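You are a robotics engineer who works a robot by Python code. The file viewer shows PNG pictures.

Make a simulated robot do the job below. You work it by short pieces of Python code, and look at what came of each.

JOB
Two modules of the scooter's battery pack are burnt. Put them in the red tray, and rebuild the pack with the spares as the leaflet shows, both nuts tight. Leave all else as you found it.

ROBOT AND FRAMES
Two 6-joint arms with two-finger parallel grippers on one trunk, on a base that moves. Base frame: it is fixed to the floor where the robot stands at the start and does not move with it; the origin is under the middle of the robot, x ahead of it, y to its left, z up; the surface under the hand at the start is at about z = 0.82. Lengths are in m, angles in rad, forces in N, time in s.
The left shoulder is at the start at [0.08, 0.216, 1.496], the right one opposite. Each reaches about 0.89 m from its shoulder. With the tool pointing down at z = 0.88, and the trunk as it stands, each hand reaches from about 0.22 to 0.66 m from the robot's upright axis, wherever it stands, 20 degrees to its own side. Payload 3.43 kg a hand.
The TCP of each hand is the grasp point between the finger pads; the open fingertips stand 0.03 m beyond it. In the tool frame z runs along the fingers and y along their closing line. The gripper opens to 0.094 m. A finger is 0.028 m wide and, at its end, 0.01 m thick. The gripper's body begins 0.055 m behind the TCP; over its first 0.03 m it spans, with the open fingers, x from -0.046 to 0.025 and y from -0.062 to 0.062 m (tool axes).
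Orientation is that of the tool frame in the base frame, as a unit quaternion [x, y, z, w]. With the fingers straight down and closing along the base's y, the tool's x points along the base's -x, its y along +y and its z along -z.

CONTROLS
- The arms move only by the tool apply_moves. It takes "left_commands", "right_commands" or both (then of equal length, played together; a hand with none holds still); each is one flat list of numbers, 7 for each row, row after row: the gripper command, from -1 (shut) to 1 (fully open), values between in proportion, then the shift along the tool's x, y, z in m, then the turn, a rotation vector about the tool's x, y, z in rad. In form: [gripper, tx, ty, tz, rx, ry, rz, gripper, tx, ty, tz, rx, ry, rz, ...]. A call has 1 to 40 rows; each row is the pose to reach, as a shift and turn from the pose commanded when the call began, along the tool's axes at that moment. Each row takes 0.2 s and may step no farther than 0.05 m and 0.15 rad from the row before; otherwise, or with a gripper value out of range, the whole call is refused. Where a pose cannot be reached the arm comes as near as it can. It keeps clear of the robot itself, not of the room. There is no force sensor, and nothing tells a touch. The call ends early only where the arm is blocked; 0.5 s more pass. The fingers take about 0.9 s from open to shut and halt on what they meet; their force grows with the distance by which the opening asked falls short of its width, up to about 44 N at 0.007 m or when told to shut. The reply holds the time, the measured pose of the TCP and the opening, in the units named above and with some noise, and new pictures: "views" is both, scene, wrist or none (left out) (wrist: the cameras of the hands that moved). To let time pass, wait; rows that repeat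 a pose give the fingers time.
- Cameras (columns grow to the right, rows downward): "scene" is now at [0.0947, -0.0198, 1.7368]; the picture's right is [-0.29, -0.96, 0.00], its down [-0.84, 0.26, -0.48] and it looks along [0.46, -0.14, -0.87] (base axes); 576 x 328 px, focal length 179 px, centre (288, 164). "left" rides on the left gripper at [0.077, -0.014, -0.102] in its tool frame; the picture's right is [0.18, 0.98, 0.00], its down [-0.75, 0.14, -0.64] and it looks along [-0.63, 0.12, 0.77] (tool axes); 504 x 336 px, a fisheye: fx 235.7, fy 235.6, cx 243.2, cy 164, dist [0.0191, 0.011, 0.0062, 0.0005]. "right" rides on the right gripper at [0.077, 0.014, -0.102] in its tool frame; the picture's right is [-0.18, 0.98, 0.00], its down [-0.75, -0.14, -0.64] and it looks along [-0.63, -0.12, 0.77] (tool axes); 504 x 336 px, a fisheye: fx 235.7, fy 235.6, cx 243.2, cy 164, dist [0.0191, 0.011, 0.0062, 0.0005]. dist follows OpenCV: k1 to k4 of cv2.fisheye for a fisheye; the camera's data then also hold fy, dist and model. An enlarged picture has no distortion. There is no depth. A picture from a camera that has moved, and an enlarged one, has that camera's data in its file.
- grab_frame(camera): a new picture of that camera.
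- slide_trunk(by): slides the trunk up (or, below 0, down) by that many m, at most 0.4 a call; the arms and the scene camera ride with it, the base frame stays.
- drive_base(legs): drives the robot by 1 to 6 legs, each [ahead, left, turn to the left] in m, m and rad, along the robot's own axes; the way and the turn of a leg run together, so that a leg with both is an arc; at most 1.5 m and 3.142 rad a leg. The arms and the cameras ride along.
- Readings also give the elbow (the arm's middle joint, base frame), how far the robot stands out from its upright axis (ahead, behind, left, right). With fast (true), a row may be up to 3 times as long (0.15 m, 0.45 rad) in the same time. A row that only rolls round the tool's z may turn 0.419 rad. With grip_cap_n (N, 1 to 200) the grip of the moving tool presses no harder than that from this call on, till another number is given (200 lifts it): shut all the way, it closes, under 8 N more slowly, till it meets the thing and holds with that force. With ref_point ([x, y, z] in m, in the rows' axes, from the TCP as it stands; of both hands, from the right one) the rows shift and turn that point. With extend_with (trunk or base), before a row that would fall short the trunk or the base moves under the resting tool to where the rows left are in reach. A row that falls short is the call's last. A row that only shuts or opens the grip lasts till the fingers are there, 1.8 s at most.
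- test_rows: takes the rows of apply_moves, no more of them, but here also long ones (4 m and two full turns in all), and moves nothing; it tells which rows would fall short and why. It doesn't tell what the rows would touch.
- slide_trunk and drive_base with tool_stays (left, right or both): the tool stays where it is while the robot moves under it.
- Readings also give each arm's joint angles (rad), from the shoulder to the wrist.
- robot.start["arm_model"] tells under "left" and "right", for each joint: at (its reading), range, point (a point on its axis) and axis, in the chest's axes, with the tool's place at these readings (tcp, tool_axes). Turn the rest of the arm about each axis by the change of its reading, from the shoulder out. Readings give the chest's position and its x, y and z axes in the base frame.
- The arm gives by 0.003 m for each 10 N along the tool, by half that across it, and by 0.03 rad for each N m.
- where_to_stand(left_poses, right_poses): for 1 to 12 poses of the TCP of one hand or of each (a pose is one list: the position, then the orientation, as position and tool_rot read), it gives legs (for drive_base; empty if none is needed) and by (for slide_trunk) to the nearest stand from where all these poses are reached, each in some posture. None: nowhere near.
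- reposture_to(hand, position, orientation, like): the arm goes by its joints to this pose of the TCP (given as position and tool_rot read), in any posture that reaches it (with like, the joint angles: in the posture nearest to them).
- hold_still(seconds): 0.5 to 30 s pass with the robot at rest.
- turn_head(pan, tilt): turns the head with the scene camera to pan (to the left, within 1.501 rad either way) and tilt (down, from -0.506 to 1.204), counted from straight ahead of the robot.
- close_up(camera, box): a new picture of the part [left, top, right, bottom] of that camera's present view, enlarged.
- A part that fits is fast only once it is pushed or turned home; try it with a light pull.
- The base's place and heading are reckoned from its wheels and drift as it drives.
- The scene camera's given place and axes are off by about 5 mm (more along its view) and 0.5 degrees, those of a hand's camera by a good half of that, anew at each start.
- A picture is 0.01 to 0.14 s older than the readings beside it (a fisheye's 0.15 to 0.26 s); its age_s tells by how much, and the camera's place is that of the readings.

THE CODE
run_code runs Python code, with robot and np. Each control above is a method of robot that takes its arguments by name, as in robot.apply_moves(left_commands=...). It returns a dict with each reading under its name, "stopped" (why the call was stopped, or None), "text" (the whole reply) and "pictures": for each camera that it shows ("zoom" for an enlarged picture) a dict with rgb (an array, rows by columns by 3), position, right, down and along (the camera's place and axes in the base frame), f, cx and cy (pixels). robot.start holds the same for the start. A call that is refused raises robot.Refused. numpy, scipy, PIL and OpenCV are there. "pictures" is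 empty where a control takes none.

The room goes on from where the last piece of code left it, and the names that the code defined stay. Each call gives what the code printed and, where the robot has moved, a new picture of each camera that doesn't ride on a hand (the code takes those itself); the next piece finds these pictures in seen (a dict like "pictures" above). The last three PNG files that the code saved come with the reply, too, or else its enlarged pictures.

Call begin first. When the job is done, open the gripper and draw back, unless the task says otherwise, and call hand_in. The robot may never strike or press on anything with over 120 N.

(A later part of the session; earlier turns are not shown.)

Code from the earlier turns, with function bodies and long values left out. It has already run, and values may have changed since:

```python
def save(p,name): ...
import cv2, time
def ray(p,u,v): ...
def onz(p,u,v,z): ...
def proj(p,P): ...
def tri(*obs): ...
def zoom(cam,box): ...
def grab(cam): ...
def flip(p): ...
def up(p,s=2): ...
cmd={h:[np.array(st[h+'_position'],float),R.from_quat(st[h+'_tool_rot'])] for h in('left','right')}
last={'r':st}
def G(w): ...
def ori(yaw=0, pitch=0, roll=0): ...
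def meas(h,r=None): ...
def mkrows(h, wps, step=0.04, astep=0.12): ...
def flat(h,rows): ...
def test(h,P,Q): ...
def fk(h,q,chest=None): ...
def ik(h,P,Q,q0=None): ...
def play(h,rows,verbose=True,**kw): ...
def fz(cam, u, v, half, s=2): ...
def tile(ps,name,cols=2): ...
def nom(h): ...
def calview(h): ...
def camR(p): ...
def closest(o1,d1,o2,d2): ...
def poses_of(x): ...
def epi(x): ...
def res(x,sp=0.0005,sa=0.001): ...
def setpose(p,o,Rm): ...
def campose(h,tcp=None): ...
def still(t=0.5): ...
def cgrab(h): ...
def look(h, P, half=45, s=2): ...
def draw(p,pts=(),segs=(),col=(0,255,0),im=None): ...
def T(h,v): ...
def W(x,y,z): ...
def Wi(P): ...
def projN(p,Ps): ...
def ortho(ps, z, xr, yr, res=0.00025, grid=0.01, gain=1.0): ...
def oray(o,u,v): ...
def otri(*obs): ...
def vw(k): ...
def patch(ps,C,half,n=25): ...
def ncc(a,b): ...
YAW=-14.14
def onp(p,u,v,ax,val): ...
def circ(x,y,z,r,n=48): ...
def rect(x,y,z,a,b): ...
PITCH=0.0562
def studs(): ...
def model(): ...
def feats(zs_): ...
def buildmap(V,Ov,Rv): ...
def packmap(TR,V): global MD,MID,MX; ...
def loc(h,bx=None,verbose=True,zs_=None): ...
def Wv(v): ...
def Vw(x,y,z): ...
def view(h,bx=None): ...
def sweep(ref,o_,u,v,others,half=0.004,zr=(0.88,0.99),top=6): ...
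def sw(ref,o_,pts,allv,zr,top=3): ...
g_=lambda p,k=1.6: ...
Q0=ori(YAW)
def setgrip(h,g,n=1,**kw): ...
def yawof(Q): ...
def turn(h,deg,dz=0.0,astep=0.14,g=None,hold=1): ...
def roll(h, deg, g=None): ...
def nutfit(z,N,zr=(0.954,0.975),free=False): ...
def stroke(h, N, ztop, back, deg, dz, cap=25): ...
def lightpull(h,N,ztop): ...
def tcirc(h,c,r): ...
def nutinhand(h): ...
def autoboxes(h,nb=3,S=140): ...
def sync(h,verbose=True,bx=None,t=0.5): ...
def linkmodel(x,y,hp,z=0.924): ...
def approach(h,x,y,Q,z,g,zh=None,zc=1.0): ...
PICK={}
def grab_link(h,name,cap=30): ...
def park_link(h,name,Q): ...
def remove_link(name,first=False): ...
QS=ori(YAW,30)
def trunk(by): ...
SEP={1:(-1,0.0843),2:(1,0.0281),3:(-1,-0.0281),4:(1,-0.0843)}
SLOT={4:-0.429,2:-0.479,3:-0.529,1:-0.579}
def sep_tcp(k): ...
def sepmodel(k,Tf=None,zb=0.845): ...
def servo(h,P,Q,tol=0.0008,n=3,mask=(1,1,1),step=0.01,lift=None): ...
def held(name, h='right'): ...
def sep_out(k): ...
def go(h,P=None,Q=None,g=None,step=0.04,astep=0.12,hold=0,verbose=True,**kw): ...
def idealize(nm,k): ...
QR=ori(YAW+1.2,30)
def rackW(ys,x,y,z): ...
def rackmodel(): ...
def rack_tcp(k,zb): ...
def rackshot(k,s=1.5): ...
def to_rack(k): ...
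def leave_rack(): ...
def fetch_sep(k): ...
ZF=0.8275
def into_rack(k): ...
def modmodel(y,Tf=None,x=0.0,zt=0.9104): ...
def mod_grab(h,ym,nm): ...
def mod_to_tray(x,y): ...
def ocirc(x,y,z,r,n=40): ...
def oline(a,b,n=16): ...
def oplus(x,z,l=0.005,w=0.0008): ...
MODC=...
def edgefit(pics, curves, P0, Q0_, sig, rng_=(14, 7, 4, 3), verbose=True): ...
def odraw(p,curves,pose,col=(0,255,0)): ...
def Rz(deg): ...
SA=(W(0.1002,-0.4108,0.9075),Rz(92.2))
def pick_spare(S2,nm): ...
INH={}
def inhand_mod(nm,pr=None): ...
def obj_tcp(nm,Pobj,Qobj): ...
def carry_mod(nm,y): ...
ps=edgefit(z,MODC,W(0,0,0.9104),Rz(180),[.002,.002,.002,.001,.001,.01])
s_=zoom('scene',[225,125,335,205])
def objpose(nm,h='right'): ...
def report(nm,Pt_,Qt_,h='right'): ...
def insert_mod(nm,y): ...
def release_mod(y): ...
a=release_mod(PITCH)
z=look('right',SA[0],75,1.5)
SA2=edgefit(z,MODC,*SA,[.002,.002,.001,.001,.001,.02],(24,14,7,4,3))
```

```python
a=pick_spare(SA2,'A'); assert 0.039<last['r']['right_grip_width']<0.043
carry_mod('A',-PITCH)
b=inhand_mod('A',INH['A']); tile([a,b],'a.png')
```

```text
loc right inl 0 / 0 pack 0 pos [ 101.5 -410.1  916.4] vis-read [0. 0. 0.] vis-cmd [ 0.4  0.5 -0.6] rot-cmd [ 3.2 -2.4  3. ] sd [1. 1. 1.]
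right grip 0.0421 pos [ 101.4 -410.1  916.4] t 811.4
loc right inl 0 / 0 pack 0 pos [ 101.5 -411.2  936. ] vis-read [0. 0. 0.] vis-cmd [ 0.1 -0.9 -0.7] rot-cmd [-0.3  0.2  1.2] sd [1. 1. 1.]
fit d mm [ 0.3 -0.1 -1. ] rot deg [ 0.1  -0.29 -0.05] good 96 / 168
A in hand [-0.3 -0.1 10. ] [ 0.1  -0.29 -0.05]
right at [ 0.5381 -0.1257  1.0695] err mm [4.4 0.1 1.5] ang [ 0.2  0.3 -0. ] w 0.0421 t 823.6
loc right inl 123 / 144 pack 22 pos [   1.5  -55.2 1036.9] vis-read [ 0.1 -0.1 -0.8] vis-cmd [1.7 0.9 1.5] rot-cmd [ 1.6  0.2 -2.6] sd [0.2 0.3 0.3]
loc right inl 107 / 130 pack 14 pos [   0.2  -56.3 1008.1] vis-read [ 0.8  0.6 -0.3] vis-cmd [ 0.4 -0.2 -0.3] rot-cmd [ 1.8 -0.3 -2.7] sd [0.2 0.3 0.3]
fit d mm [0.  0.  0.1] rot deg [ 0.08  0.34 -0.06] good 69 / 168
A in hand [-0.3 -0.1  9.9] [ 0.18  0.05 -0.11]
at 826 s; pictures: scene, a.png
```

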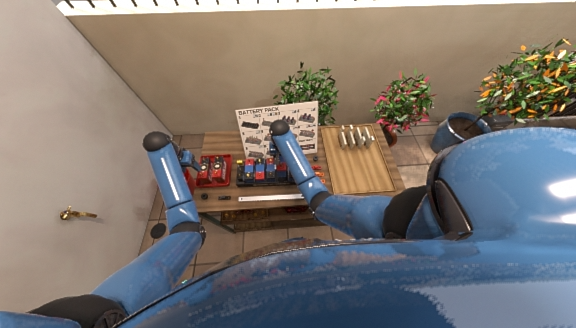

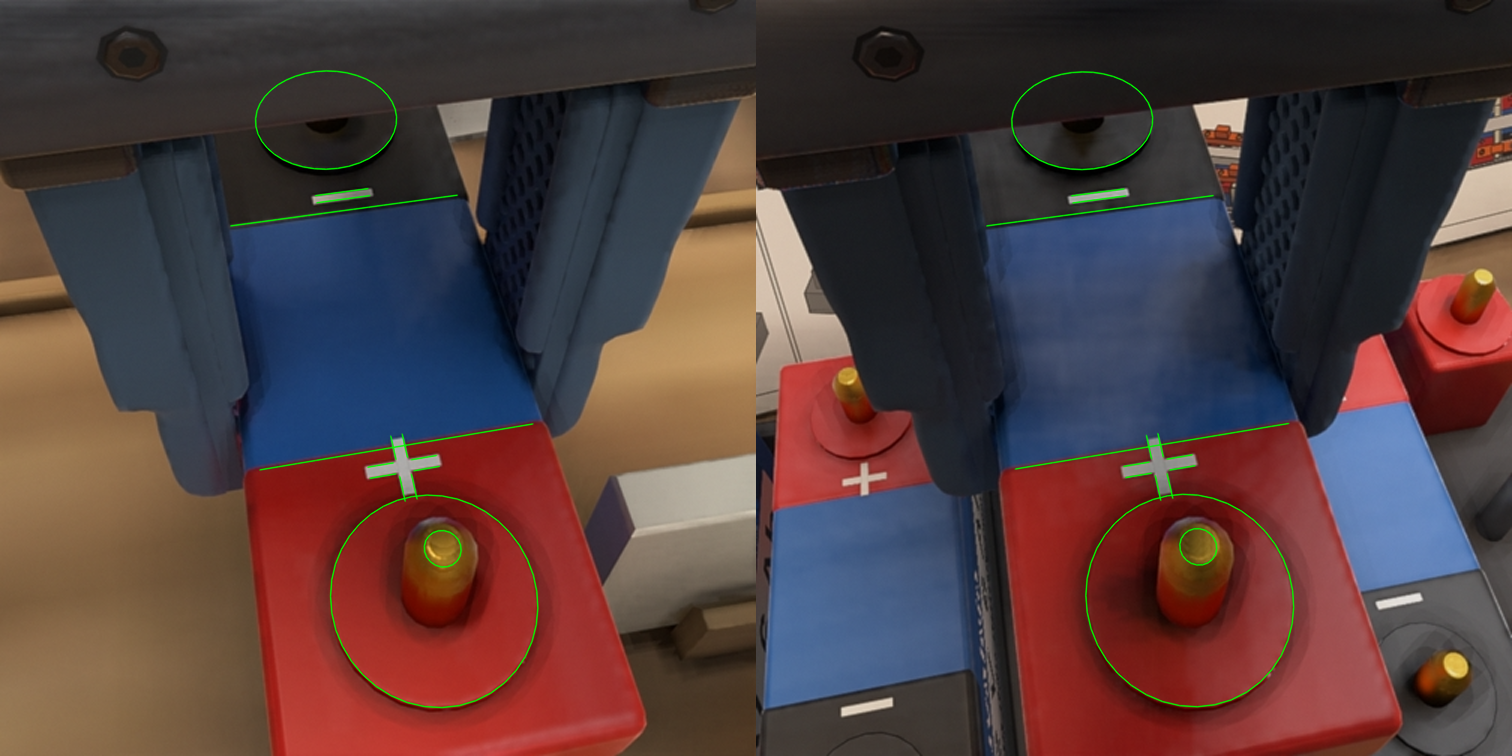

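```python
ok=insert_mod('A',-PITCH); print(ok); assert ok
a=release_mod(-PITCH)
go('right',W(0.03,-0.015,1.03),ori(YAW,2),g=1); sync('right'); vM=view('right')
o=ortho(vM,0.927,(-0.08,0.08),(-0.19,0.19)); im=o['rgb']
for x,y in studs(): cv2.circle(im,(int(round((0.19-y)/o['res'])),int(round((0.08-x)/o['res']))),8,(0,255,255),1)
save(o,'a.png')
```

```text
loc right inl 77 / 105 pack 17 pos [  0.4 -55.3 965.2] vis-read [1.1 1.  0.3] vis-cmd [0.7 0.8 0.9] rot-cmd [-5.1  6.5  6.2] sd [0.2 0.2 0.3]
loc right inl 101 / 128 pack 13 pos [ -0.2 -57.5 949.9] vis-read [ 0.4  0.6 -0.2] vis-cmd [ 0.1 -1.4 -0.4] rot-cmd [ 2.3 -3.1 -1.3] sd [0.3 0.2 0.4]
    A off target mm [ 0.1 -1.4 -0.4] deg [ 0.13 -0.18 -0.08]
loc right inl 70 / 82 pack 13 pos [ -0.1 -57.  938.4] vis-read [0.6 0.6 0.6] vis-cmd [ 0.2 -0.9 -0.9] rot-cmd [ 4.2 -1.5 -2.7] sd [0.3 0.2 0.4]
    A off target mm [ 0.2 -0.8 -0.9] deg [ 0.24 -0.09 -0.16]
loc right inl 41 / 67 pack 6 pos [ -0.5 -56.4 927.9] vis-read [0.3 0.7 0.4] vis-cmd [-0.2 -0.3 -1.4] rot-cmd [ 2.6 -4.  -1.2] sd [0.4 0.2 0.4]
    A off target mm [-0.2 -0.3 -1.4] deg [ 0.15 -0.23 -0.07]
loc right inl 39 / 57 pack 14 pos [ -0.  -56.1 919.9] vis-read [ 0.5  0.6 -0.6] vis-cmd [ 0.3 -0.   2.6] rot-cmd [-0.2 -3.2 -0.3] sd [0.2 0.1 0.3]
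    A off target mm [ 0.3 -0.  -0.4] deg [-0.01 -0.19 -0.02]
True
right grip 0.0455 pos [ -1.3 -57.8 917.1] t 837.7
right at [ 0.523  -0.1261  0.9457] err mm [-0.8 -2.9 -2.8] ang [-0.1 -0.2 -0.1] w 0.0455 t 839.6
loc right inl 210 / 248 pack 10 pos [  8.1 -56.7 999.2] vis-read [-0.4  0.6  1.9] vis-cmd [-1.9 -0.5 -0.8] rot-cmd [-1.9 -3.2 -0.6] sd [0.2 0.2 0.2]
fit d mm [-0.3  0.  -0.3] rot deg [-0.   -0.   -0.25] good 80 / 168
right at [ 0.563  -0.0912  1.0297] err mm [-0.2 -0.4 -0.3] ang [ 0.4 -0.  -0.3] w 0.0939 t 842.1
loc right inl 320 / 373 pack 16 pos [  30.5  -15.5 1028.9] vis-read [ 0.4 -0.5 -0.6] vis-cmd [ 0.5 -0.5 -1.1] rot-cmd [ 5.7  2.3 -5.5] sd [0.2 0.2 0.2]
at 843 s; pictures: scene, a.png
```

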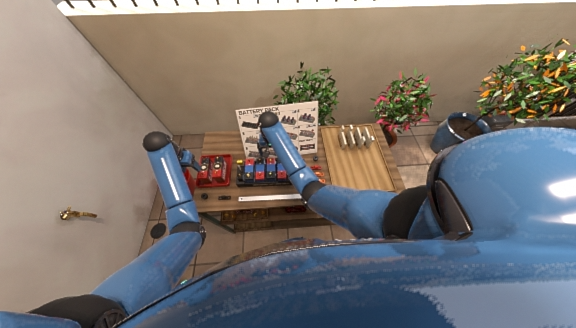

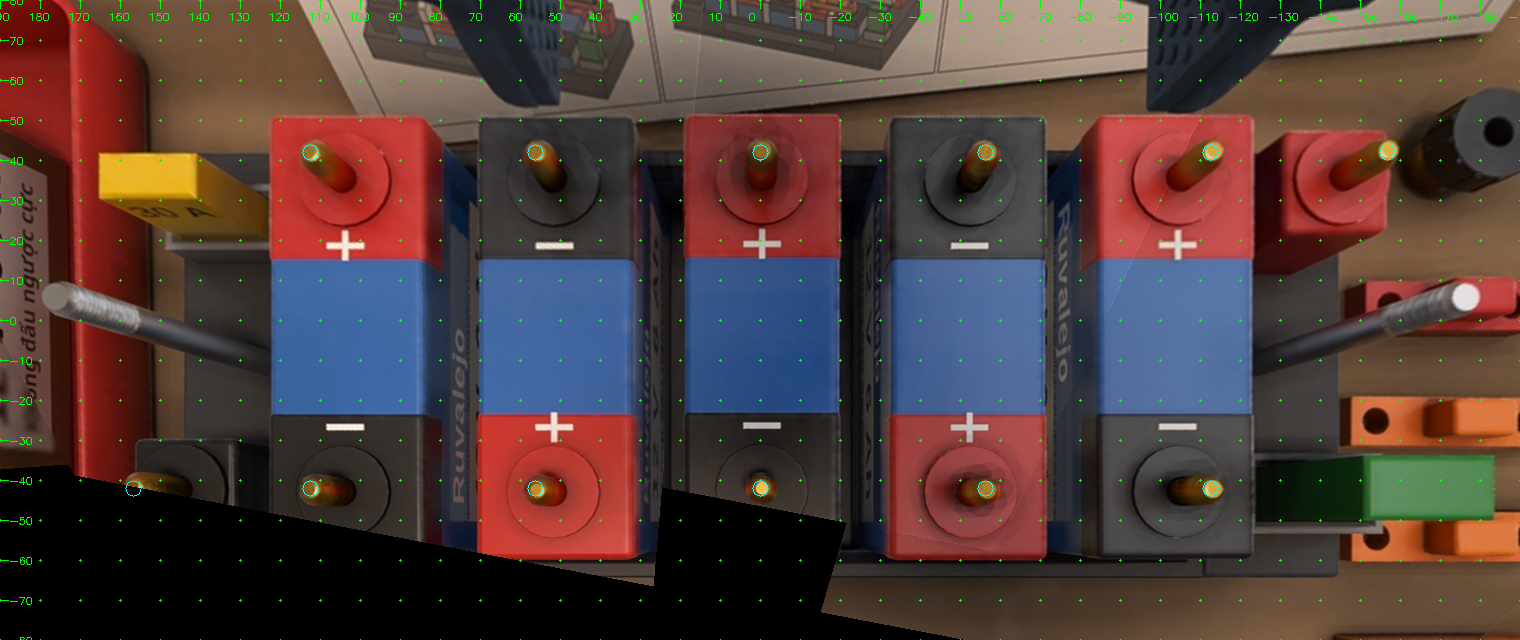

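```python
go('right',W(0.0,-0.15,1.12),QS,g=G(0.03))
go('left',W(-0.05,0.27,1.094),ori(YAW-65,45),g=1)
trunk(-0.074)
go('left',W(-0.05,0.26,1.02),ori(YAW-65,45)); sync('left')
def sepcurves(s,faces=(1,)):
    o=[]
    for f in faces:
        y=f*0.005
        o+=[oline([-0.054*s,y,0],[0.054*s,y,0]),oline([-0.059*s,y,0.005],[-0.059*s,y,0.06]),oline([0.059*s,y,0.005],[0.059*s,y,0.06]),oline([-0.054*s,-y,0.064],[0.025*s,-y,0.064])]
    return o
def sepwire(s):
    o=[np.array([[x*s,y,z] for x,z in((-0.059,0),(-0.059,0.064),(0.0295,0.064),(0.0295,0.089),(0.0575,0.089),(0.0575,0.064),(0.059,0.064),(0.059,0),(-0.059,0))]) for y in(-0.00525,0.00525)]
    return o+[np.array([a,b]) for a,b in zip(*o)]
def rack_obj(k): return rackW(SLOT[k],-0.003,0,ZF),Rz(1.2)
def rack_hover(k):
    go('right',W(0.05,-0.40,1.03),QS,g=G(0.03),verbose=False)
    go('right',rack_tcp(k,ZF+0.07),QR,verbose=False)
    go('right',rack_tcp(k,ZF+0.03),QR,step=0.015,verbose=False); sync('right')
    go('right',rack_tcp(k,ZF),QR,step=0.008,verbose=False); sync('right')
    z=look('right',T('right',[0.008,0,0.035]),60,1.0); return odraw(z,sepwire(SEP[k][0]),rack_obj(k))
a=rack_hover(1); save(up(a,1.5),'a.png')
```

```text
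right at [ 0.5014 -0.2123  1.1203] err mm [0.3 2.1 0.3] ang [-0.3  0.   0. ] w 0.0297 t 844.2
left at [0.5584 0.2036 1.0973] err mm [ 3.2 -1.5  3.3] ang [ 0.3 -0.6  0.4] w 0.0937 t 847.6
trunk moved -0.07179999999999986 None
left [ 3.8 -1.8  0.9]
right [-0.1  3.  -2.2]
left at [0.5563 0.1932 1.0189] err mm [ 3.5 -2.2 -1.1] ang [ 0.4 -0.3 -0.4] w 0.0937 t 850.2
loc left inl 156 / 218 pack 1 pos [ -45.6  260.2 1019.1] vis-read [ 0.4  1.1 -0. ] vis-cmd [ 4.4  0.2 -0.9] rot-cmd [ 4.1 -4.4 -5. ] sd [0.4 0.5 0.4]
right at [ 0.5376 -0.663   1.0029] err mm [-0.9  4.4  2. ] ang [-0.1 -0.1  0.1] w 0.0297 t 854.6
loc right inl 0 / 0 pack 0 pos [ 146.4 -577.5  959.3] vis-read [0. 0. 0.] vis-cmd [-0.5  2.7 -1.6] rot-cmd [-1.8 -1.7  1.3] sd [1. 1. 1.]
loc right inl 0 / 0 pack 0 pos [ 147.9 -579.9  932.3] vis-read [0. 0. 0.] vis-cmd [1.  0.3 1.4] rot-cmd [-1.8 -1.7  1.3] sd [1. 1. 1.]
at 859 s; pictures: scene, a.png
```

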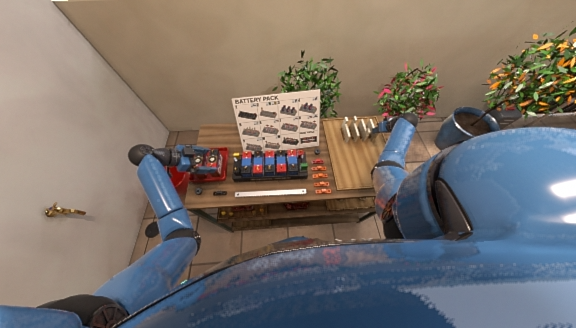

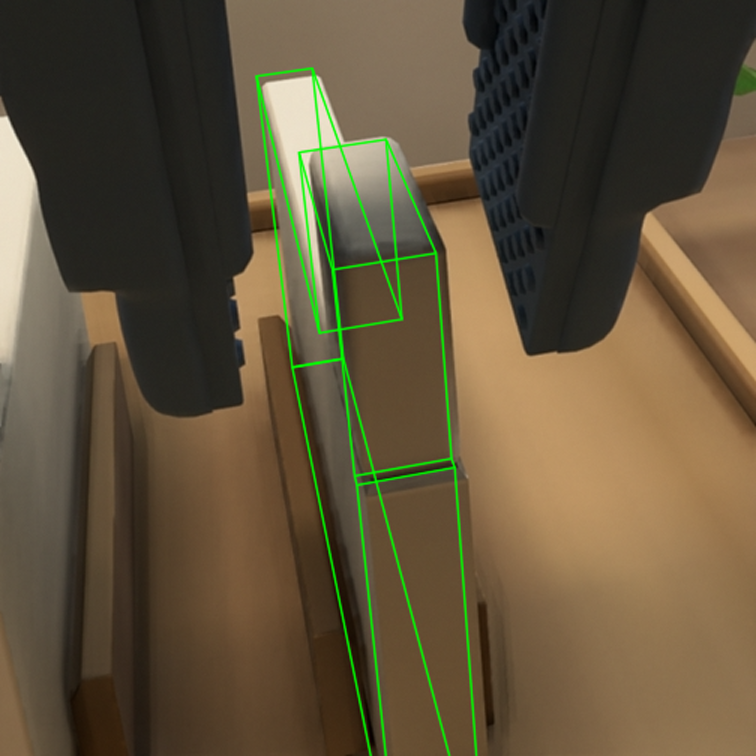

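```python
def rack_take(k):
    nm='sep%d'%k
    setgrip('right',-1,grip_cap_n=200); assert 0.007<last['r']['right_grip_width']<0.0115
    o=PICK[nm]['off']; INH[nm]=(QS.inv().apply(-Vw(*o)),QS.inv()*Rz(0))
    go('right',cmd['right'][0]+[0,0,0.035],step=0.004,verbose=False)
    P=Wi(cmd['right'][0]); go('right',W(P[0],P[1],0.95+o[2]),QR,step=0.02,verbose=False)
    zc=0.972+o[2]
    go('right',W(o[0],-0.40,zc),QS,step=0.03,verbose=False)
    go('right',W(o[0],SEP[k][1],zc),QS,step=0.03,verbose=False)
    Pt,Qt=obj_tcp(nm,W(0,SEP[k][1],0.935),Rz(0)); go('right',Pt,Qt,step=0.015,verbose=False); sync('right')
def side_fit(k):
    nm='sep%d'%k; s=SEP[k][0]
    loc('left',autoboxes('left')); Po,Qo=objpose(nm)
    z=look('left',Po+[0,0,0.04],55,1.5); ps=edgefit(z,sepcurves(s),Po,Qo,[.003,.0003,.003,.001,.03,.001],(14,7,4,3))
    Pt,Qt=meas('right'); INH[nm]=(Qt.inv().apply(ps[0]-Pt),Qt.inv()*ps[1])
    return odraw(z,sepwire(s),ps)
rack_take(1); a=side_fit(1)
z=look('right',T('right',[0.03,0,0.06]),70,1.5); b=draw(odraw(z,sepwire(-1),objpose('sep1')),segs=modmodel(PITCH)[:1]+modmodel(2*PITCH)[:1],col=(255,0,255))
tile([a,b],'a.png')
```

```text
right grip 0.0097 pos [ 148.1 -580.6  932. ] t 859.3
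loc right inl 543 / 609 pack 22 pos [ -53.9   85.7 1037.2] vis-read [ 0.2  1.1 -0.7] vis-cmd [ 1.2  1.4 -1.2] rot-cmd [ 1.8 -5.  -0.9] sd [0.3 0.2 0.3]
loc left inl 151 / 203 pack 0 pos [ -46.1  260.7 1019.5] vis-read [ 1.8  1.1 -0.1] vis-cmd [-0.5  0.4  0.4] rot-cmd [ 0.7 -0.2  0.4] sd [0.4 0.5 0.4]
fit d mm [-1.6 -0.  -2.2] rot deg [ 0.   -0.05 -0.01] good 31 / 60
at 872 s; pictures: scene, a.png
```

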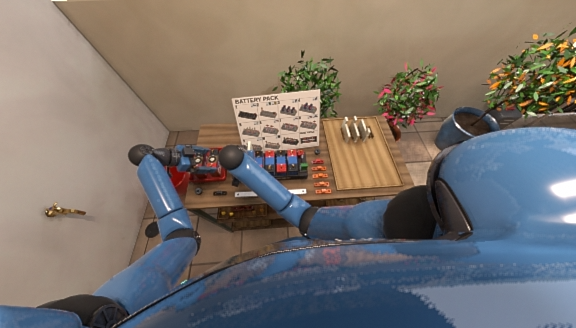

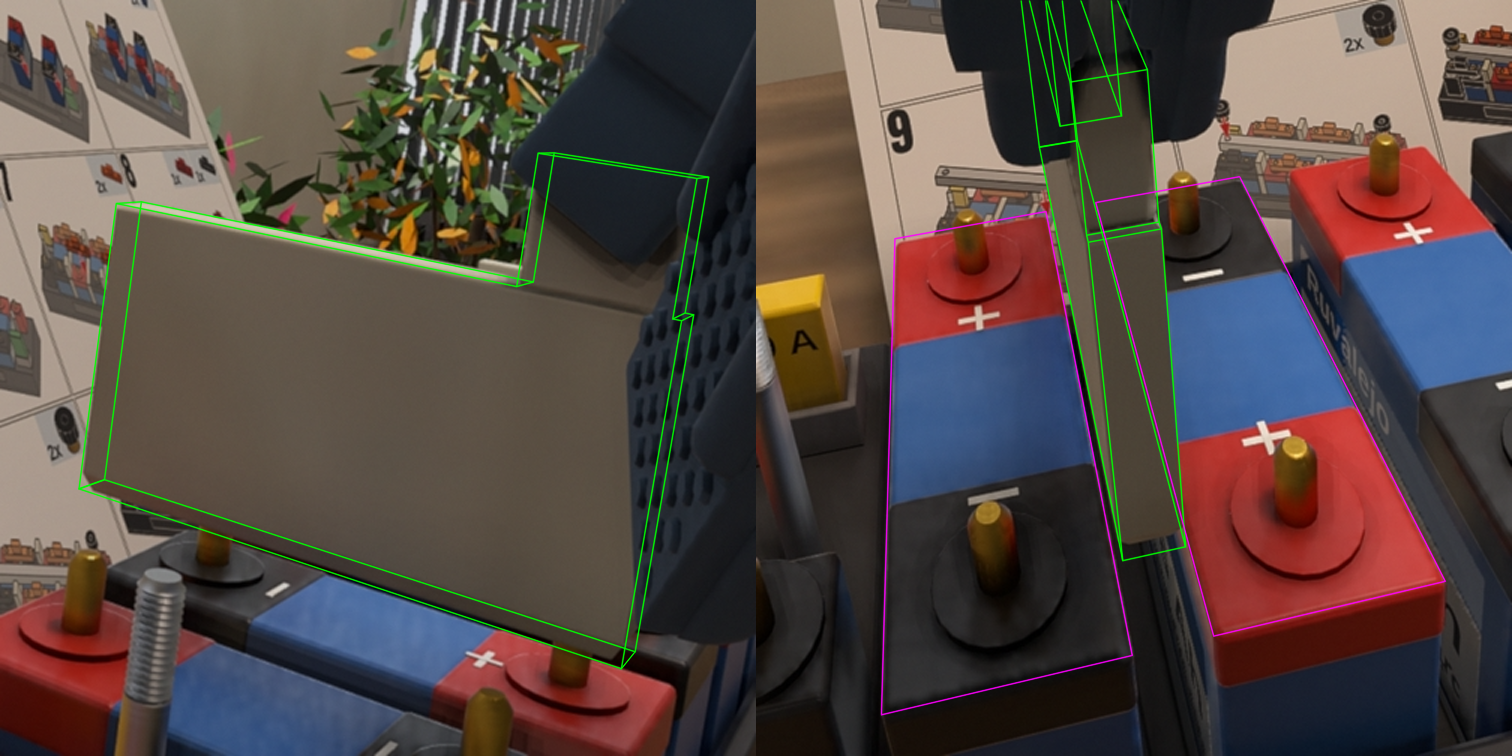

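```python
def insert_sep(k):
    nm='sep%d'%k; tgt=W(0,SEP[k][1],0.845)
    Pt,Qt=obj_tcp(nm,tgt+[0,0,0.072],Rz(0)); servo('right',Pt,Qt,0.0009,4,(0.6,1,0),step=0.006); report(nm,tgt+[0,0,0.072],Rz(0))
    for dz in(0.056,0.012):
        Pt,Qt=obj_tcp(nm,tgt+[0,0,dz],Rz(0)); go('right',Pt,Qt,step=0.003 if dz>0.05 else 0.005,verbose=False); still(); loc('right',autoboxes('right'),False); d=report(nm,tgt+[0,0,dz],Rz(0))
        if d[2]>3.5: return None
    Pt,Qt=obj_tcp(nm,tgt+[0,0,0.003],Rz(0)); go('right',Pt,Qt,step=0.003,verbose=False)
    setgrip('right',-1,grip_cap_n=10)
    Pt,Qt=obj_tcp(nm,tgt+[0,0,-0.0025],Rz(0)); go('right',Pt,Qt,step=0.002,verbose=False); still(); loc('right',autoboxes('right'),False); d=report(nm,tgt,Rz(0))
    setgrip('right',G(0.02),grip_cap_n=200)
    go('right',cmd['right'][0]+[0,0,0.03],step=0.008,verbose=False); sync('right',False)
    z=look('right',W(SEP[k][0]*0.04,SEP[k][1],0.915),55,1.5); return draw(z,segs=sepmodel(k))
a=insert_sep(1); loc('left',autoboxes('left')); z=look('left',W(0,0.0843,0.915),50,1.5)
tile([a,draw(z,segs=sepmodel(1)[:2]+model()[:12])],'a.png')
```

```text
loc right inl 410 / 471 pack 17 pos [ -53.7   84.1 1023.7] vis-read [ 0.6 -0.4  0. ] vis-cmd [-0.3 -0.2  1.1] rot-cmd [ 1.8  5.5 -1.3] sd [0.3 0.2 0.3]
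    sep1 off target mm [-0.9 -0.1  0.8] deg [ 0.1   0.32 -0.07]
    sep1 off target mm [-2.  -0.6 -0.8] deg [-0.3   0.05  0.28]
    sep1 off target mm [-1.9 -0.4 -0.3] deg [-0.24 -0.06  0.33]
right grip 0.0104 pos [-55.4  83.7 951.8] t 880.0
    sep1 off target mm [-1.  -0.9 -1.3] deg [-0.26 -0.19  0.19]
right grip 0.0204 pos [-55.6  83.3 947.2] t 882.1
right at [0.5032 0.0236 0.9773] err mm [-3.3 -2.3 -0.8] ang [-0.2 -0.1  0.2] w 0.0204 t 883.4
loc left inl 147 / 197 pack 2 pos [ -46.2  260.7 1019.5] vis-read [ 1.7  1.1 -0.1] vis-cmd [-0.7  0.4  0.5] rot-cmd [ 0.3 -0.1  0.6] sd [0.4 0.5 0.4]
at 884 s; pictures: scene, a.png
```

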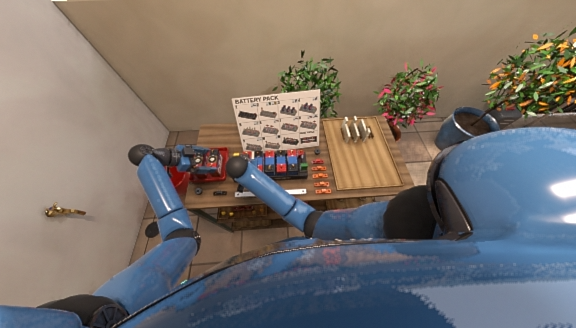

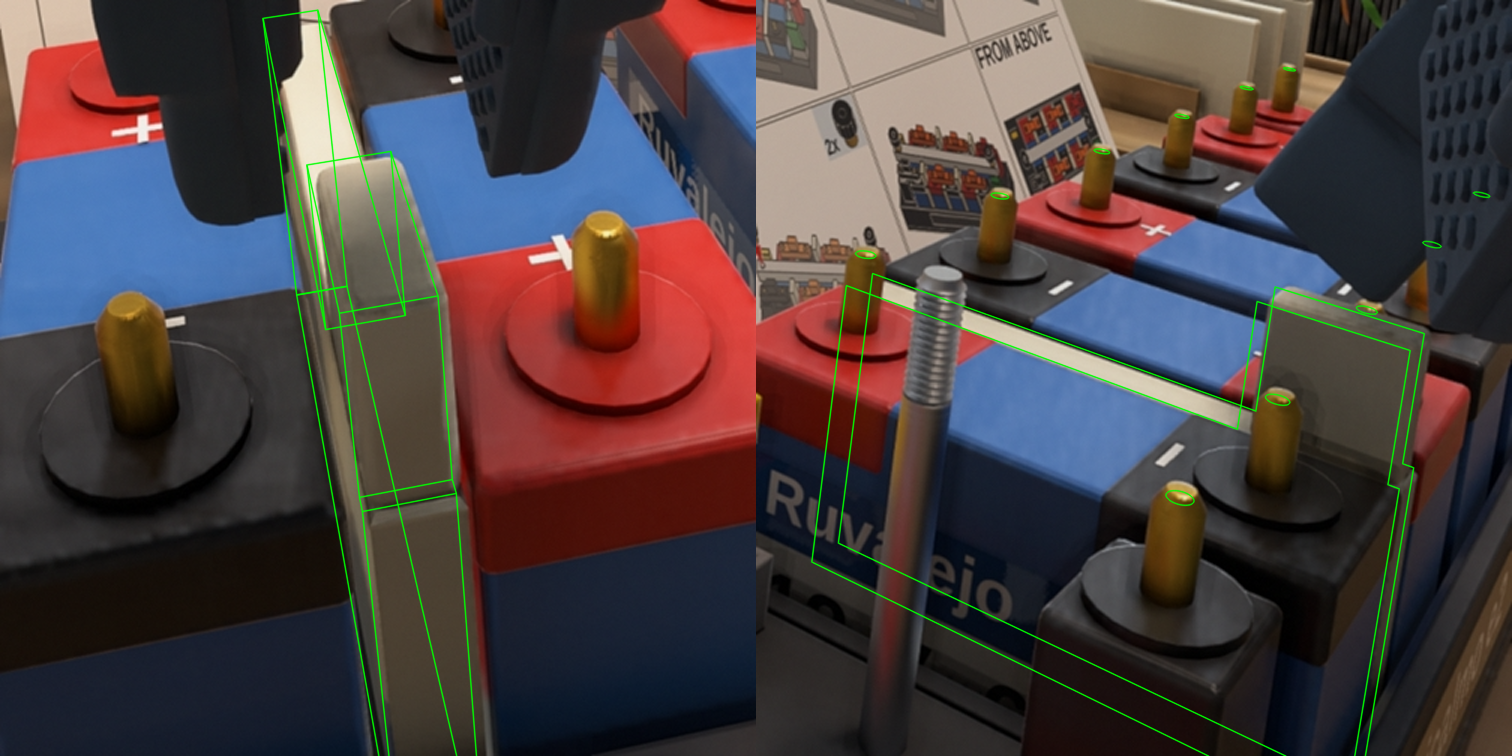

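```python
def insert_sep(k):
    nm='sep%d'%k; tgt=W(0,SEP[k][1],0.845)
    Pt,Qt=obj_tcp(nm,tgt+[0,0,0.072],Rz(0)); servo('right',Pt,Qt,0.0009,4,(0.6,1,0),step=0.006); report(nm,tgt+[0,0,0.072],Rz(0))
    for dz in(0.056,0.014):
        Pt,Qt=obj_tcp(nm,tgt+[0,0,dz],Rz(0)); go('right',Pt,Qt,step=0.003 if dz>0.05 else 0.005,verbose=False); still(); tcp,n_=loc('right',autoboxes('right'),False); d=report(nm,tgt+[0,0,dz],Rz(0))
        if d[2]>3.5: return None
    if n_>=8: cmd['right'][0]=cmd['right'][0]+0.7*(tcp[0]-cmd['right'][0])
    Pt,Qt=obj_tcp(nm,tgt+[0,0,0.003],Rz(0)); go('right',Pt,Qt,step=0.003,verbose=False)
    setgrip('right',-1,grip_cap_n=10)
    Pt,Qt=obj_tcp(nm,tgt+[0,0,-0.002],Rz(0)); go('right',Pt,Qt,step=0.002,verbose=False); still(); loc('right',autoboxes('right'),False); d=report(nm,tgt,Rz(0))
    setgrip('right',G(0.02),grip_cap_n=200)
    go('right',cmd['right'][0]+[0,0,0.03],step=0.008,verbose=False); sync('right',False)
    z=look('right',W(SEP[k][0]*0.04,SEP[k][1],0.915),55,1.5); return draw(z,segs=sepmodel(k))
def up_from_pack():
    P=Wi(cmd['right'][0]); go('right',W(P[0],P[1],1.03),QS,verbose=False)
up_from_pack(); a=rack_hover(2); save(up(a,1.5),'a.png')
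```

```text
loc right inl 0 / 0 pack 0 pos [ 234.4 -477.7  960.8] vis-read [0. 0. 0.] vis-cmd [-0.5  0.7 -0.8] rot-cmd [-0.4  2.3  1.7] sd [1. 1. 1.]
loc right inl 0 / 0 pack 0 pos [ 234.6 -478.   930. ] vis-read [0. 0. 0.] vis-cmd [-0.2  0.4 -1.6] rot-cmd [-0.4  2.3  1.7] sd [1. 1. 1.]
at 893 s; pictures: scene, a.png
```

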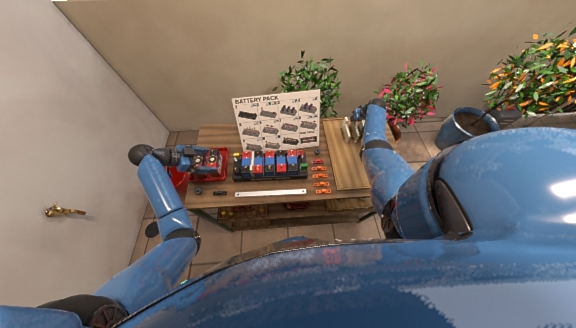

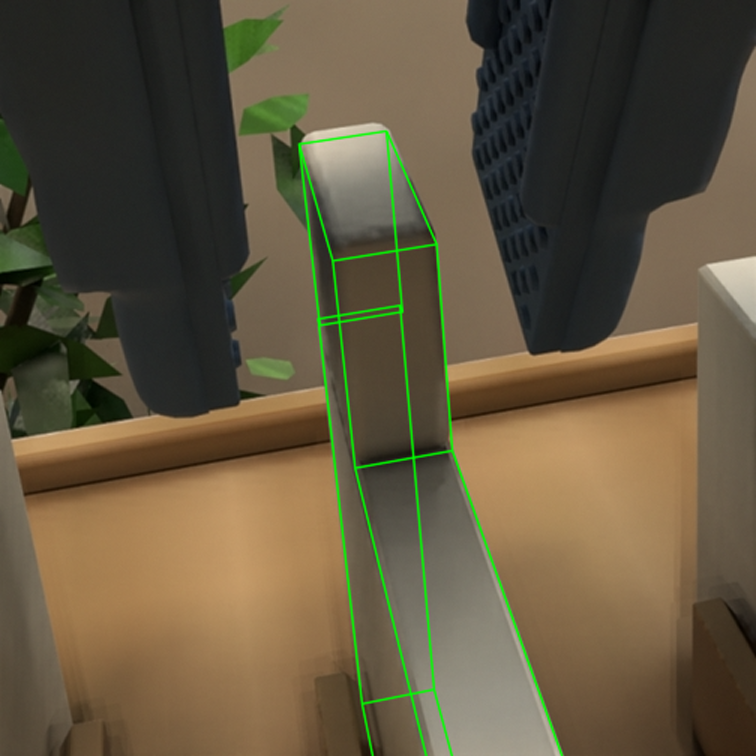

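```python
rack_take(2); a=side_fit(2); b=insert_sep(2); tile([a,b],'a.png')
```

```text
right grip 0.0098 pos [ 234.8 -477.9  929.4] t 894.2
loc right inl 800 / 879 pack 26 pos [  33.1   30.4 1038.8] vis-read [-1.1  0.4  0.2] vis-cmd [ 0.2  2.3 -0.3] rot-cmd [-0.3 -4.7 -0.3] sd [0.2 0.1 0.1]
loc left inl 152 / 207 pack 0 pos [ -46.1  260.6 1019.5] vis-read [ 1.6  1.1 -0.1] vis-cmd [-0.6  0.4  0.4] rot-cmd [ 0.4 -0.2  0.5] sd [0.4 0.5 0.4]
fit d mm [ 0.6 -0.2  1.5] rot deg [ 0.01 -0.01 -0.01] good 39 / 60
loc right inl 775 / 860 pack 14 pos [  33.5   27.9 1019.2] vis-read [ 0.6 -0.6 -0.1] vis-cmd [ 1.3 -0.5 -0.4] rot-cmd [-1.2  5.1 -0.8] sd [0.2 0.1 0.1]
    sep2 off target mm [ 0.8 -0.6 -0.2] deg [-0.07  0.29 -0.05]
    sep2 off target mm [ 0.5 -1.2  1.1] deg [-0.   -0.2   0.01]
    sep2 off target mm [ 1.4 -0.8  1. ] deg [-0.01 -0.23  0.01]
right grip 0.0101 pos [ 31.7  27.4 951.6] t 913.0
    sep2 off target mm [ 0.1 -0.1 -0.7] deg [ 0.02 -0.    0.06]
right grip 0.0201 pos [ 32.9  27.8 946. ] t 915.1
at 917 s; pictures: scene, a.png
```

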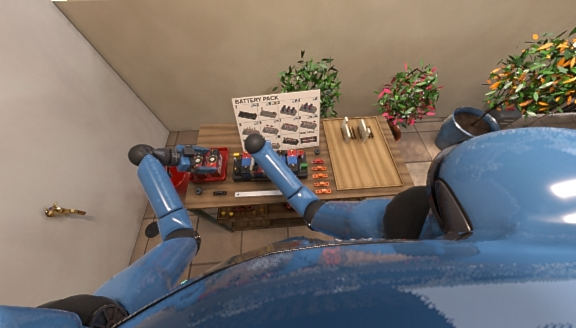

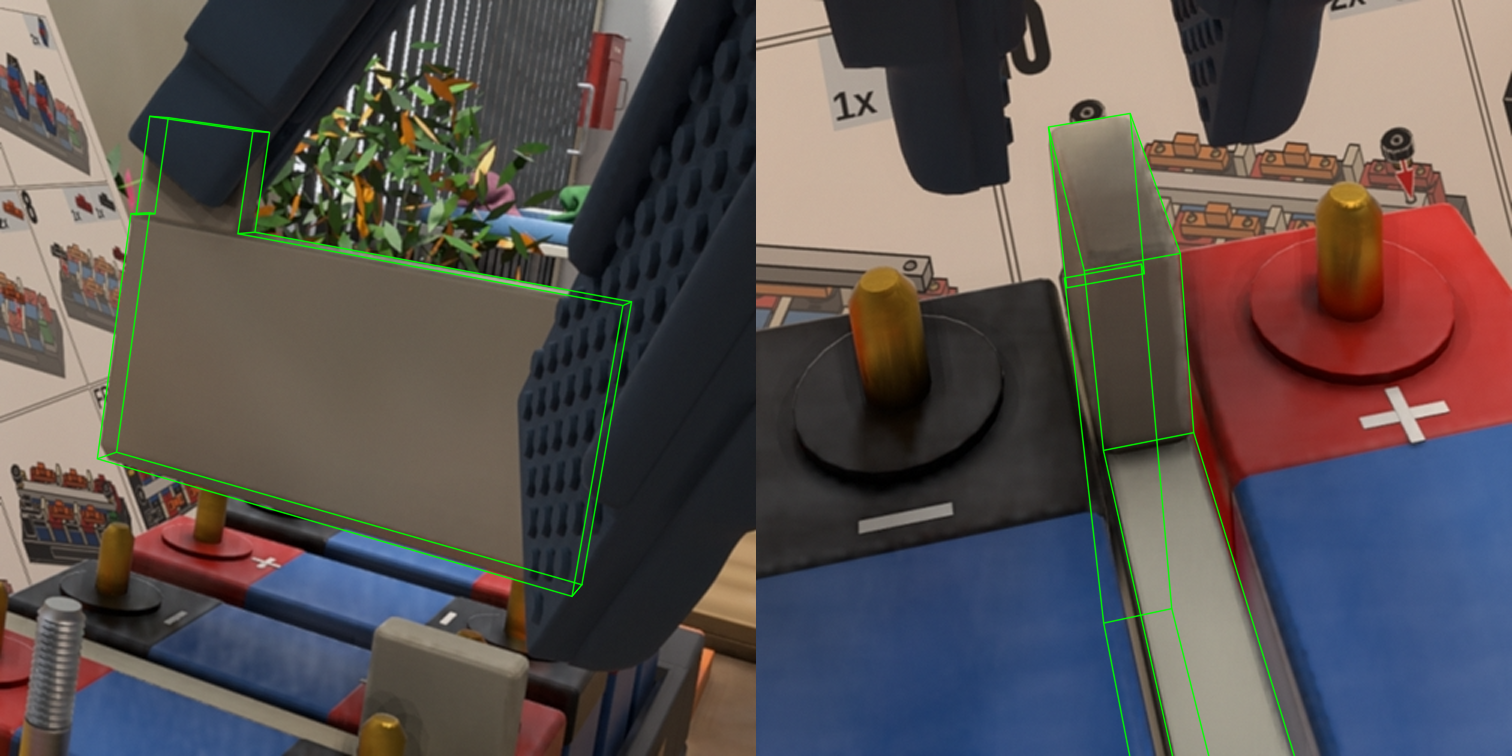

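```python
up_from_pack()
go('left',W(-0.05,0.24,1.02),ori(YAW-73,45)); sync('left')
a=rack_hover(3); save(up(a,1.5),'a.png')
```

```text
left at [0.5469 0.1753 1.0197] err mm [-1.  -0.7 -0.3] ang [-0.1  0.   0.2] w 0.0937 t 918.4
loc left inl 178 / 227 pack 0 pos [ -50.1  240.2 1018.5] vis-read [ 0.2  1.2 -0.7] vis-cmd [-0.1  0.2 -1.5] rot-cmd [-5.3 -0.4  4.3] sd [0.4 0.4 0.4]
right at [ 0.5475 -0.6231  1.0024] err mm [-3.7 -4.   0.9] ang [0.3 0.1 0. ] w 0.0305 t 923.0
loc right inl 0 / 0 pack 0 pos [ 147.3 -531.5  962. ] vis-read [0. 0. 0.] vis-cmd [-0.2 -1.3  0.5] rot-cmd [ 2.5  2.7 -1.6] sd [1. 1. 1.]
loc right inl 0 / 0 pack 0 pos [ 144.8 -530.2  930.3] vis-read [0. 0. 0.] vis-cmd [-2.7  0.  -1.2] rot-cmd [ 3.1 -5.5  0.3] sd [1. 1. 1.]
at 927 s; pictures: scene, a.png
```

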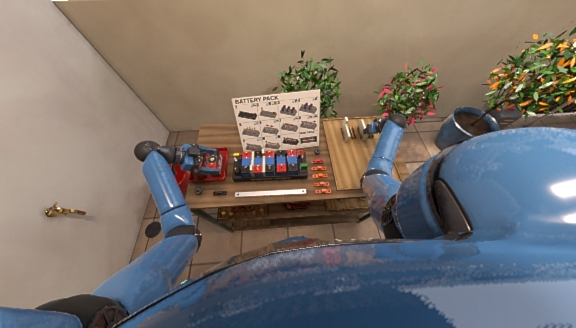

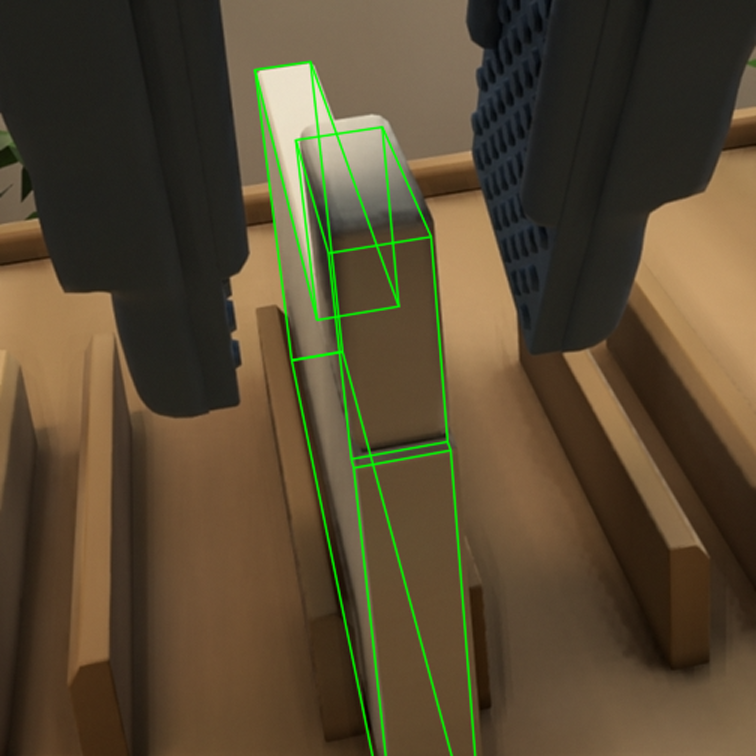

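```python
go('right',rack_tcp(3,ZF)+Vw(0.0007,0,0.0005),QR); sync('right')
rack_take(3); a=side_fit(3); b=insert_sep(3); tile([a,b],'a.png')
up_from_pack(); c=rack_hover(4); save(up(c,1.5),'b.png')
```

```text
right at [ 0.5507 -0.6194  0.9333] err mm [-1.2 -0.2  1.3] ang [ 0.1 -0.3  0. ] w 0.0305 t 927.5
loc right inl 0 / 0 pack 0 pos [ 147.4 -530.7  933.2] vis-read [0. 0. 0.] vis-cmd [-0.8 -0.5  1.2] rot-cmd [ 3.1 -5.5  0.3] sd [1. 1. 1.]
right grip 0.0096 pos [ 146.9 -530.8  932.1] t 928.7
right at [ 0.4796 -0.0787  1.0753] err mm [ 1.6  4.1 -0.7] ang [-0.3  0.1 -0.1] w 0.0098 t 937.8
loc right inl 516 / 583 pack 23 pos [ -52.3  -27.6 1038.6] vis-read [ 0.5  1.4 -0.3] vis-cmd [ 2.2  0.5 -0.4] rot-cmd [-7.6  1.8 -1. ] sd [0.2 0.2 0.2]
loc left inl 162 / 215 pack 1 pos [ -49.9  240.1 1018.4] vis-read [ 1.   1.4 -0.3] vis-cmd [ 0.2 -0.1 -0.1] rot-cmd [ 0.2 -0.1  0.2] sd [0.4 0.4 0.4]
fit d mm [-0.4  0.2 -1. ] rot deg [-0.    0.2   0.01] good 51 / 60
loc right inl 439 / 503 pack 18 pos [ -54.2  -27.3 1019.7] vis-read [0.2 0.9 0.8] vis-cmd [ 0.4  1.1 -2. ] rot-cmd [ 1.   5.8 -0.8] sd [0.2 0.2 0.2]
loc right inl 423 / 491 pack 15 pos [ -54.1  -28.2 1022.6] vis-read [ 0.1 -0.2  1.3] vis-cmd [0.4 0.1 0.8] rot-cmd [ 0.6 -1.1 -0.2] sd [0.2 0.2 0.2]
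    sep3 off target mm [0.6 0.1 0.9] deg [ 0.04 -0.06 -0.01]
    sep3 off target mm [ 0.3 -1.   0.4] deg [ 0.06 -0.05 -0.01]
    sep3 off target mm [-0.9  0.5 -1.1] deg [ 0.07 -0.06  0.02]
right grip 0.0104 pos [-55.4 -28.6 953.7] t 948.9
    sep3 off target mm [ 0.9 -0.2 -0.8] deg [ 0.05 -0.25  0.  ]
right grip 0.0203 pos [-54.1 -29.9 947.3] t 951.2
loc right inl 0 / 0 pack 0 pos [ 235.5 -432.2  961.4] vis-read [0. 0. 0.] vis-cmd [ 0.5 -3.8  0. ] rot-cmd [ 5.8 -3.2 -3.1] sd [1. 1. 1.]
loc right inl 0 / 0 pack 0 pos [ 235.2 -428.3  930.7] vis-read [0. 0. 0.] vis-cmd [ 0.3  0.1 -0.7] rot-cmd [-2.3 -1.8  3.2] sd [1. 1. 1.]
at 962 s; pictures: scene, a.png, b.png
```

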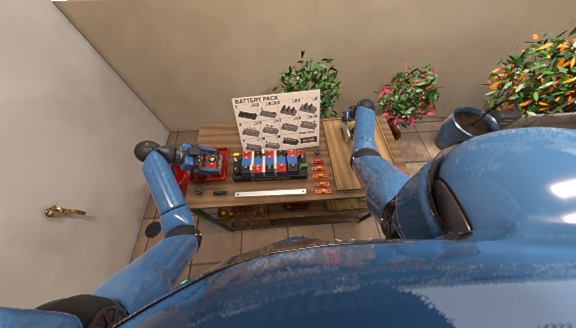

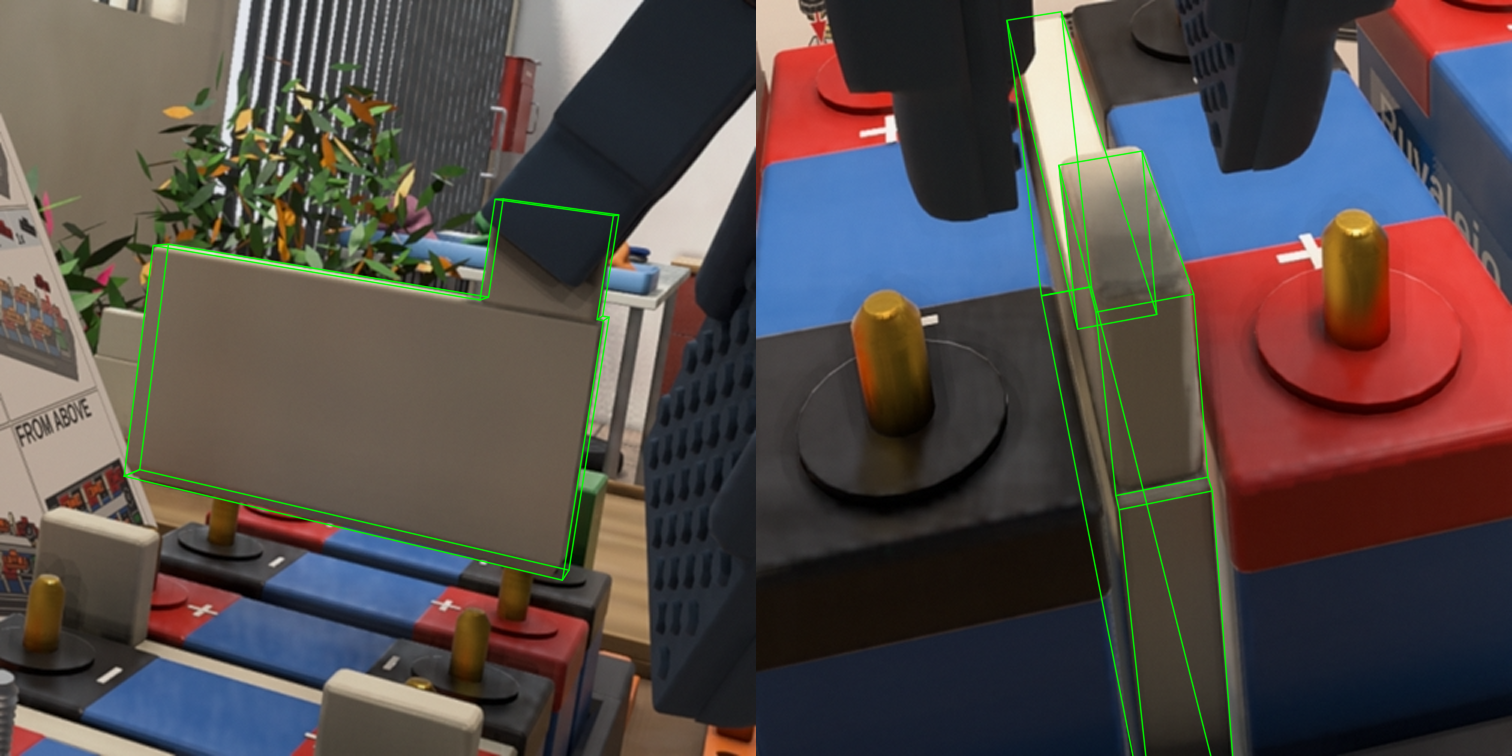

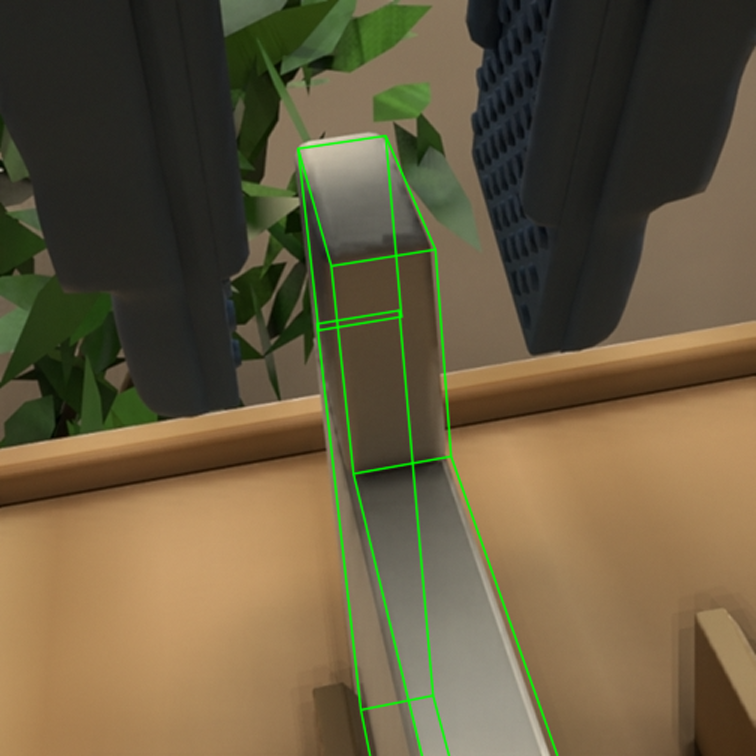

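```python
rack_take(4); a=side_fit(4); b=insert_sep(4); tile([a,b],'a.png')
up_from_pack()
go('left',W(-0.05,0.33,1.0),ori(YAW-30,25))
trunk(0.065)
go('left',W(-0.08,0.33,1.02),ori(YAW-30,5))
go('right',W(0.03,-0.015,1.03),ori(YAW,2),g=1); sync('right'); vM=view('right')
o=ortho(vM,0.934,(-0.08,0.08),(-0.19,0.19)); im=o['rgb']
px=lambda o,x,y:(int(round((o['yr'][1]-y)/o['res'])),int(round((o['xr'][1]-x)/o['res'])))
for k,(s,y) in SEP.items(): cv2.rectangle(im,px(o,s*0.0295,y-0.00525),px(o,s*0.0575,y+0.00525),(0,255,255),1)
save(o,'b.png')
```

```text
right grip 0.0099 pos [ 234.  -428.8  930.6] t 963.0
loc right inl 678 / 731 pack 11 pos [  34.3  -83.1 1038.7] vis-read [-0.8  0.3  0.9] vis-cmd [ 1.3  1.2 -0.2] rot-cmd [-3.6  5.9  6.3] sd [0.2 0.1 0.1]
loc left inl 167 / 217 pack 0 pos [ -50.   240.4 1019. ] vis-read [ 0.7  0.6 -0.6] vis-cmd [0.1 0.2 0.5] rot-cmd [ 0.5  0.  -0.1] sd [0.4 0.4 0.4]
fit d mm [-1.7  0.2  0.6] rot deg [-0.   -0.39  0.02] good 36 / 60
loc right inl 612 / 694 pack 5 pos [  34.7  -84.5 1020.5] vis-read [0.2 1.  0.4] vis-cmd [-0.7  0.   0.4] rot-cmd [ 4.2 -3.7 -2.2] sd [0.2 0.1 0.1]
    sep4 off target mm [-0.3  0.6  0.3] deg [ 0.24 -0.21 -0.12]
    sep4 off target mm [ 0.5 -1.3  1.3] deg [-0.23 -0.16 -0.09]
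    sep4 off target mm [-0.7 -1.2  0.2] deg [-0.23 -0.18 -0.11]
right grip 0.0104 pos [ 35.8 -83.1 954. ] t 981.7
    sep4 off target mm [ 1.4 -0.8 -0.6] deg [-0.25 -0.18 -0.13]
right grip 0.0204 pos [ 37.8 -84.1 946.4] t 984.0
left at [0.5706 0.2619 1.0039] err mm [ 0.7 -1.4  3.9] ang [ 0.  -0.2  0.2] w 0.0937 t 988.4
trunk moved 0.06400000000000006 None
left [ 0.3 -0.8  5.2]
right [-0.9 -0.7  4.7]
left at [0.5426 0.2676 1.0262] err mm [ 1.8 -3.   6.2] ang [0.6 0.2 0.2] w 0.0937 t 991.4
right at [ 0.563  -0.0907  1.0319] err mm [-0.2  0.1  1.9] ang [ 0.2 -0.1  0. ] w 0.0933 t 993.0
loc right inl 332 / 377 pack 15 pos [  31.2  -14.8 1032.1] vis-read [1.  0.1 0.6] vis-cmd [1.2 0.2 2.1] rot-cmd [ 3.6  3.1 -0.9] sd [0.2 0.2 0.2]
at 993 s; pictures: scene, a.png, b.png
```

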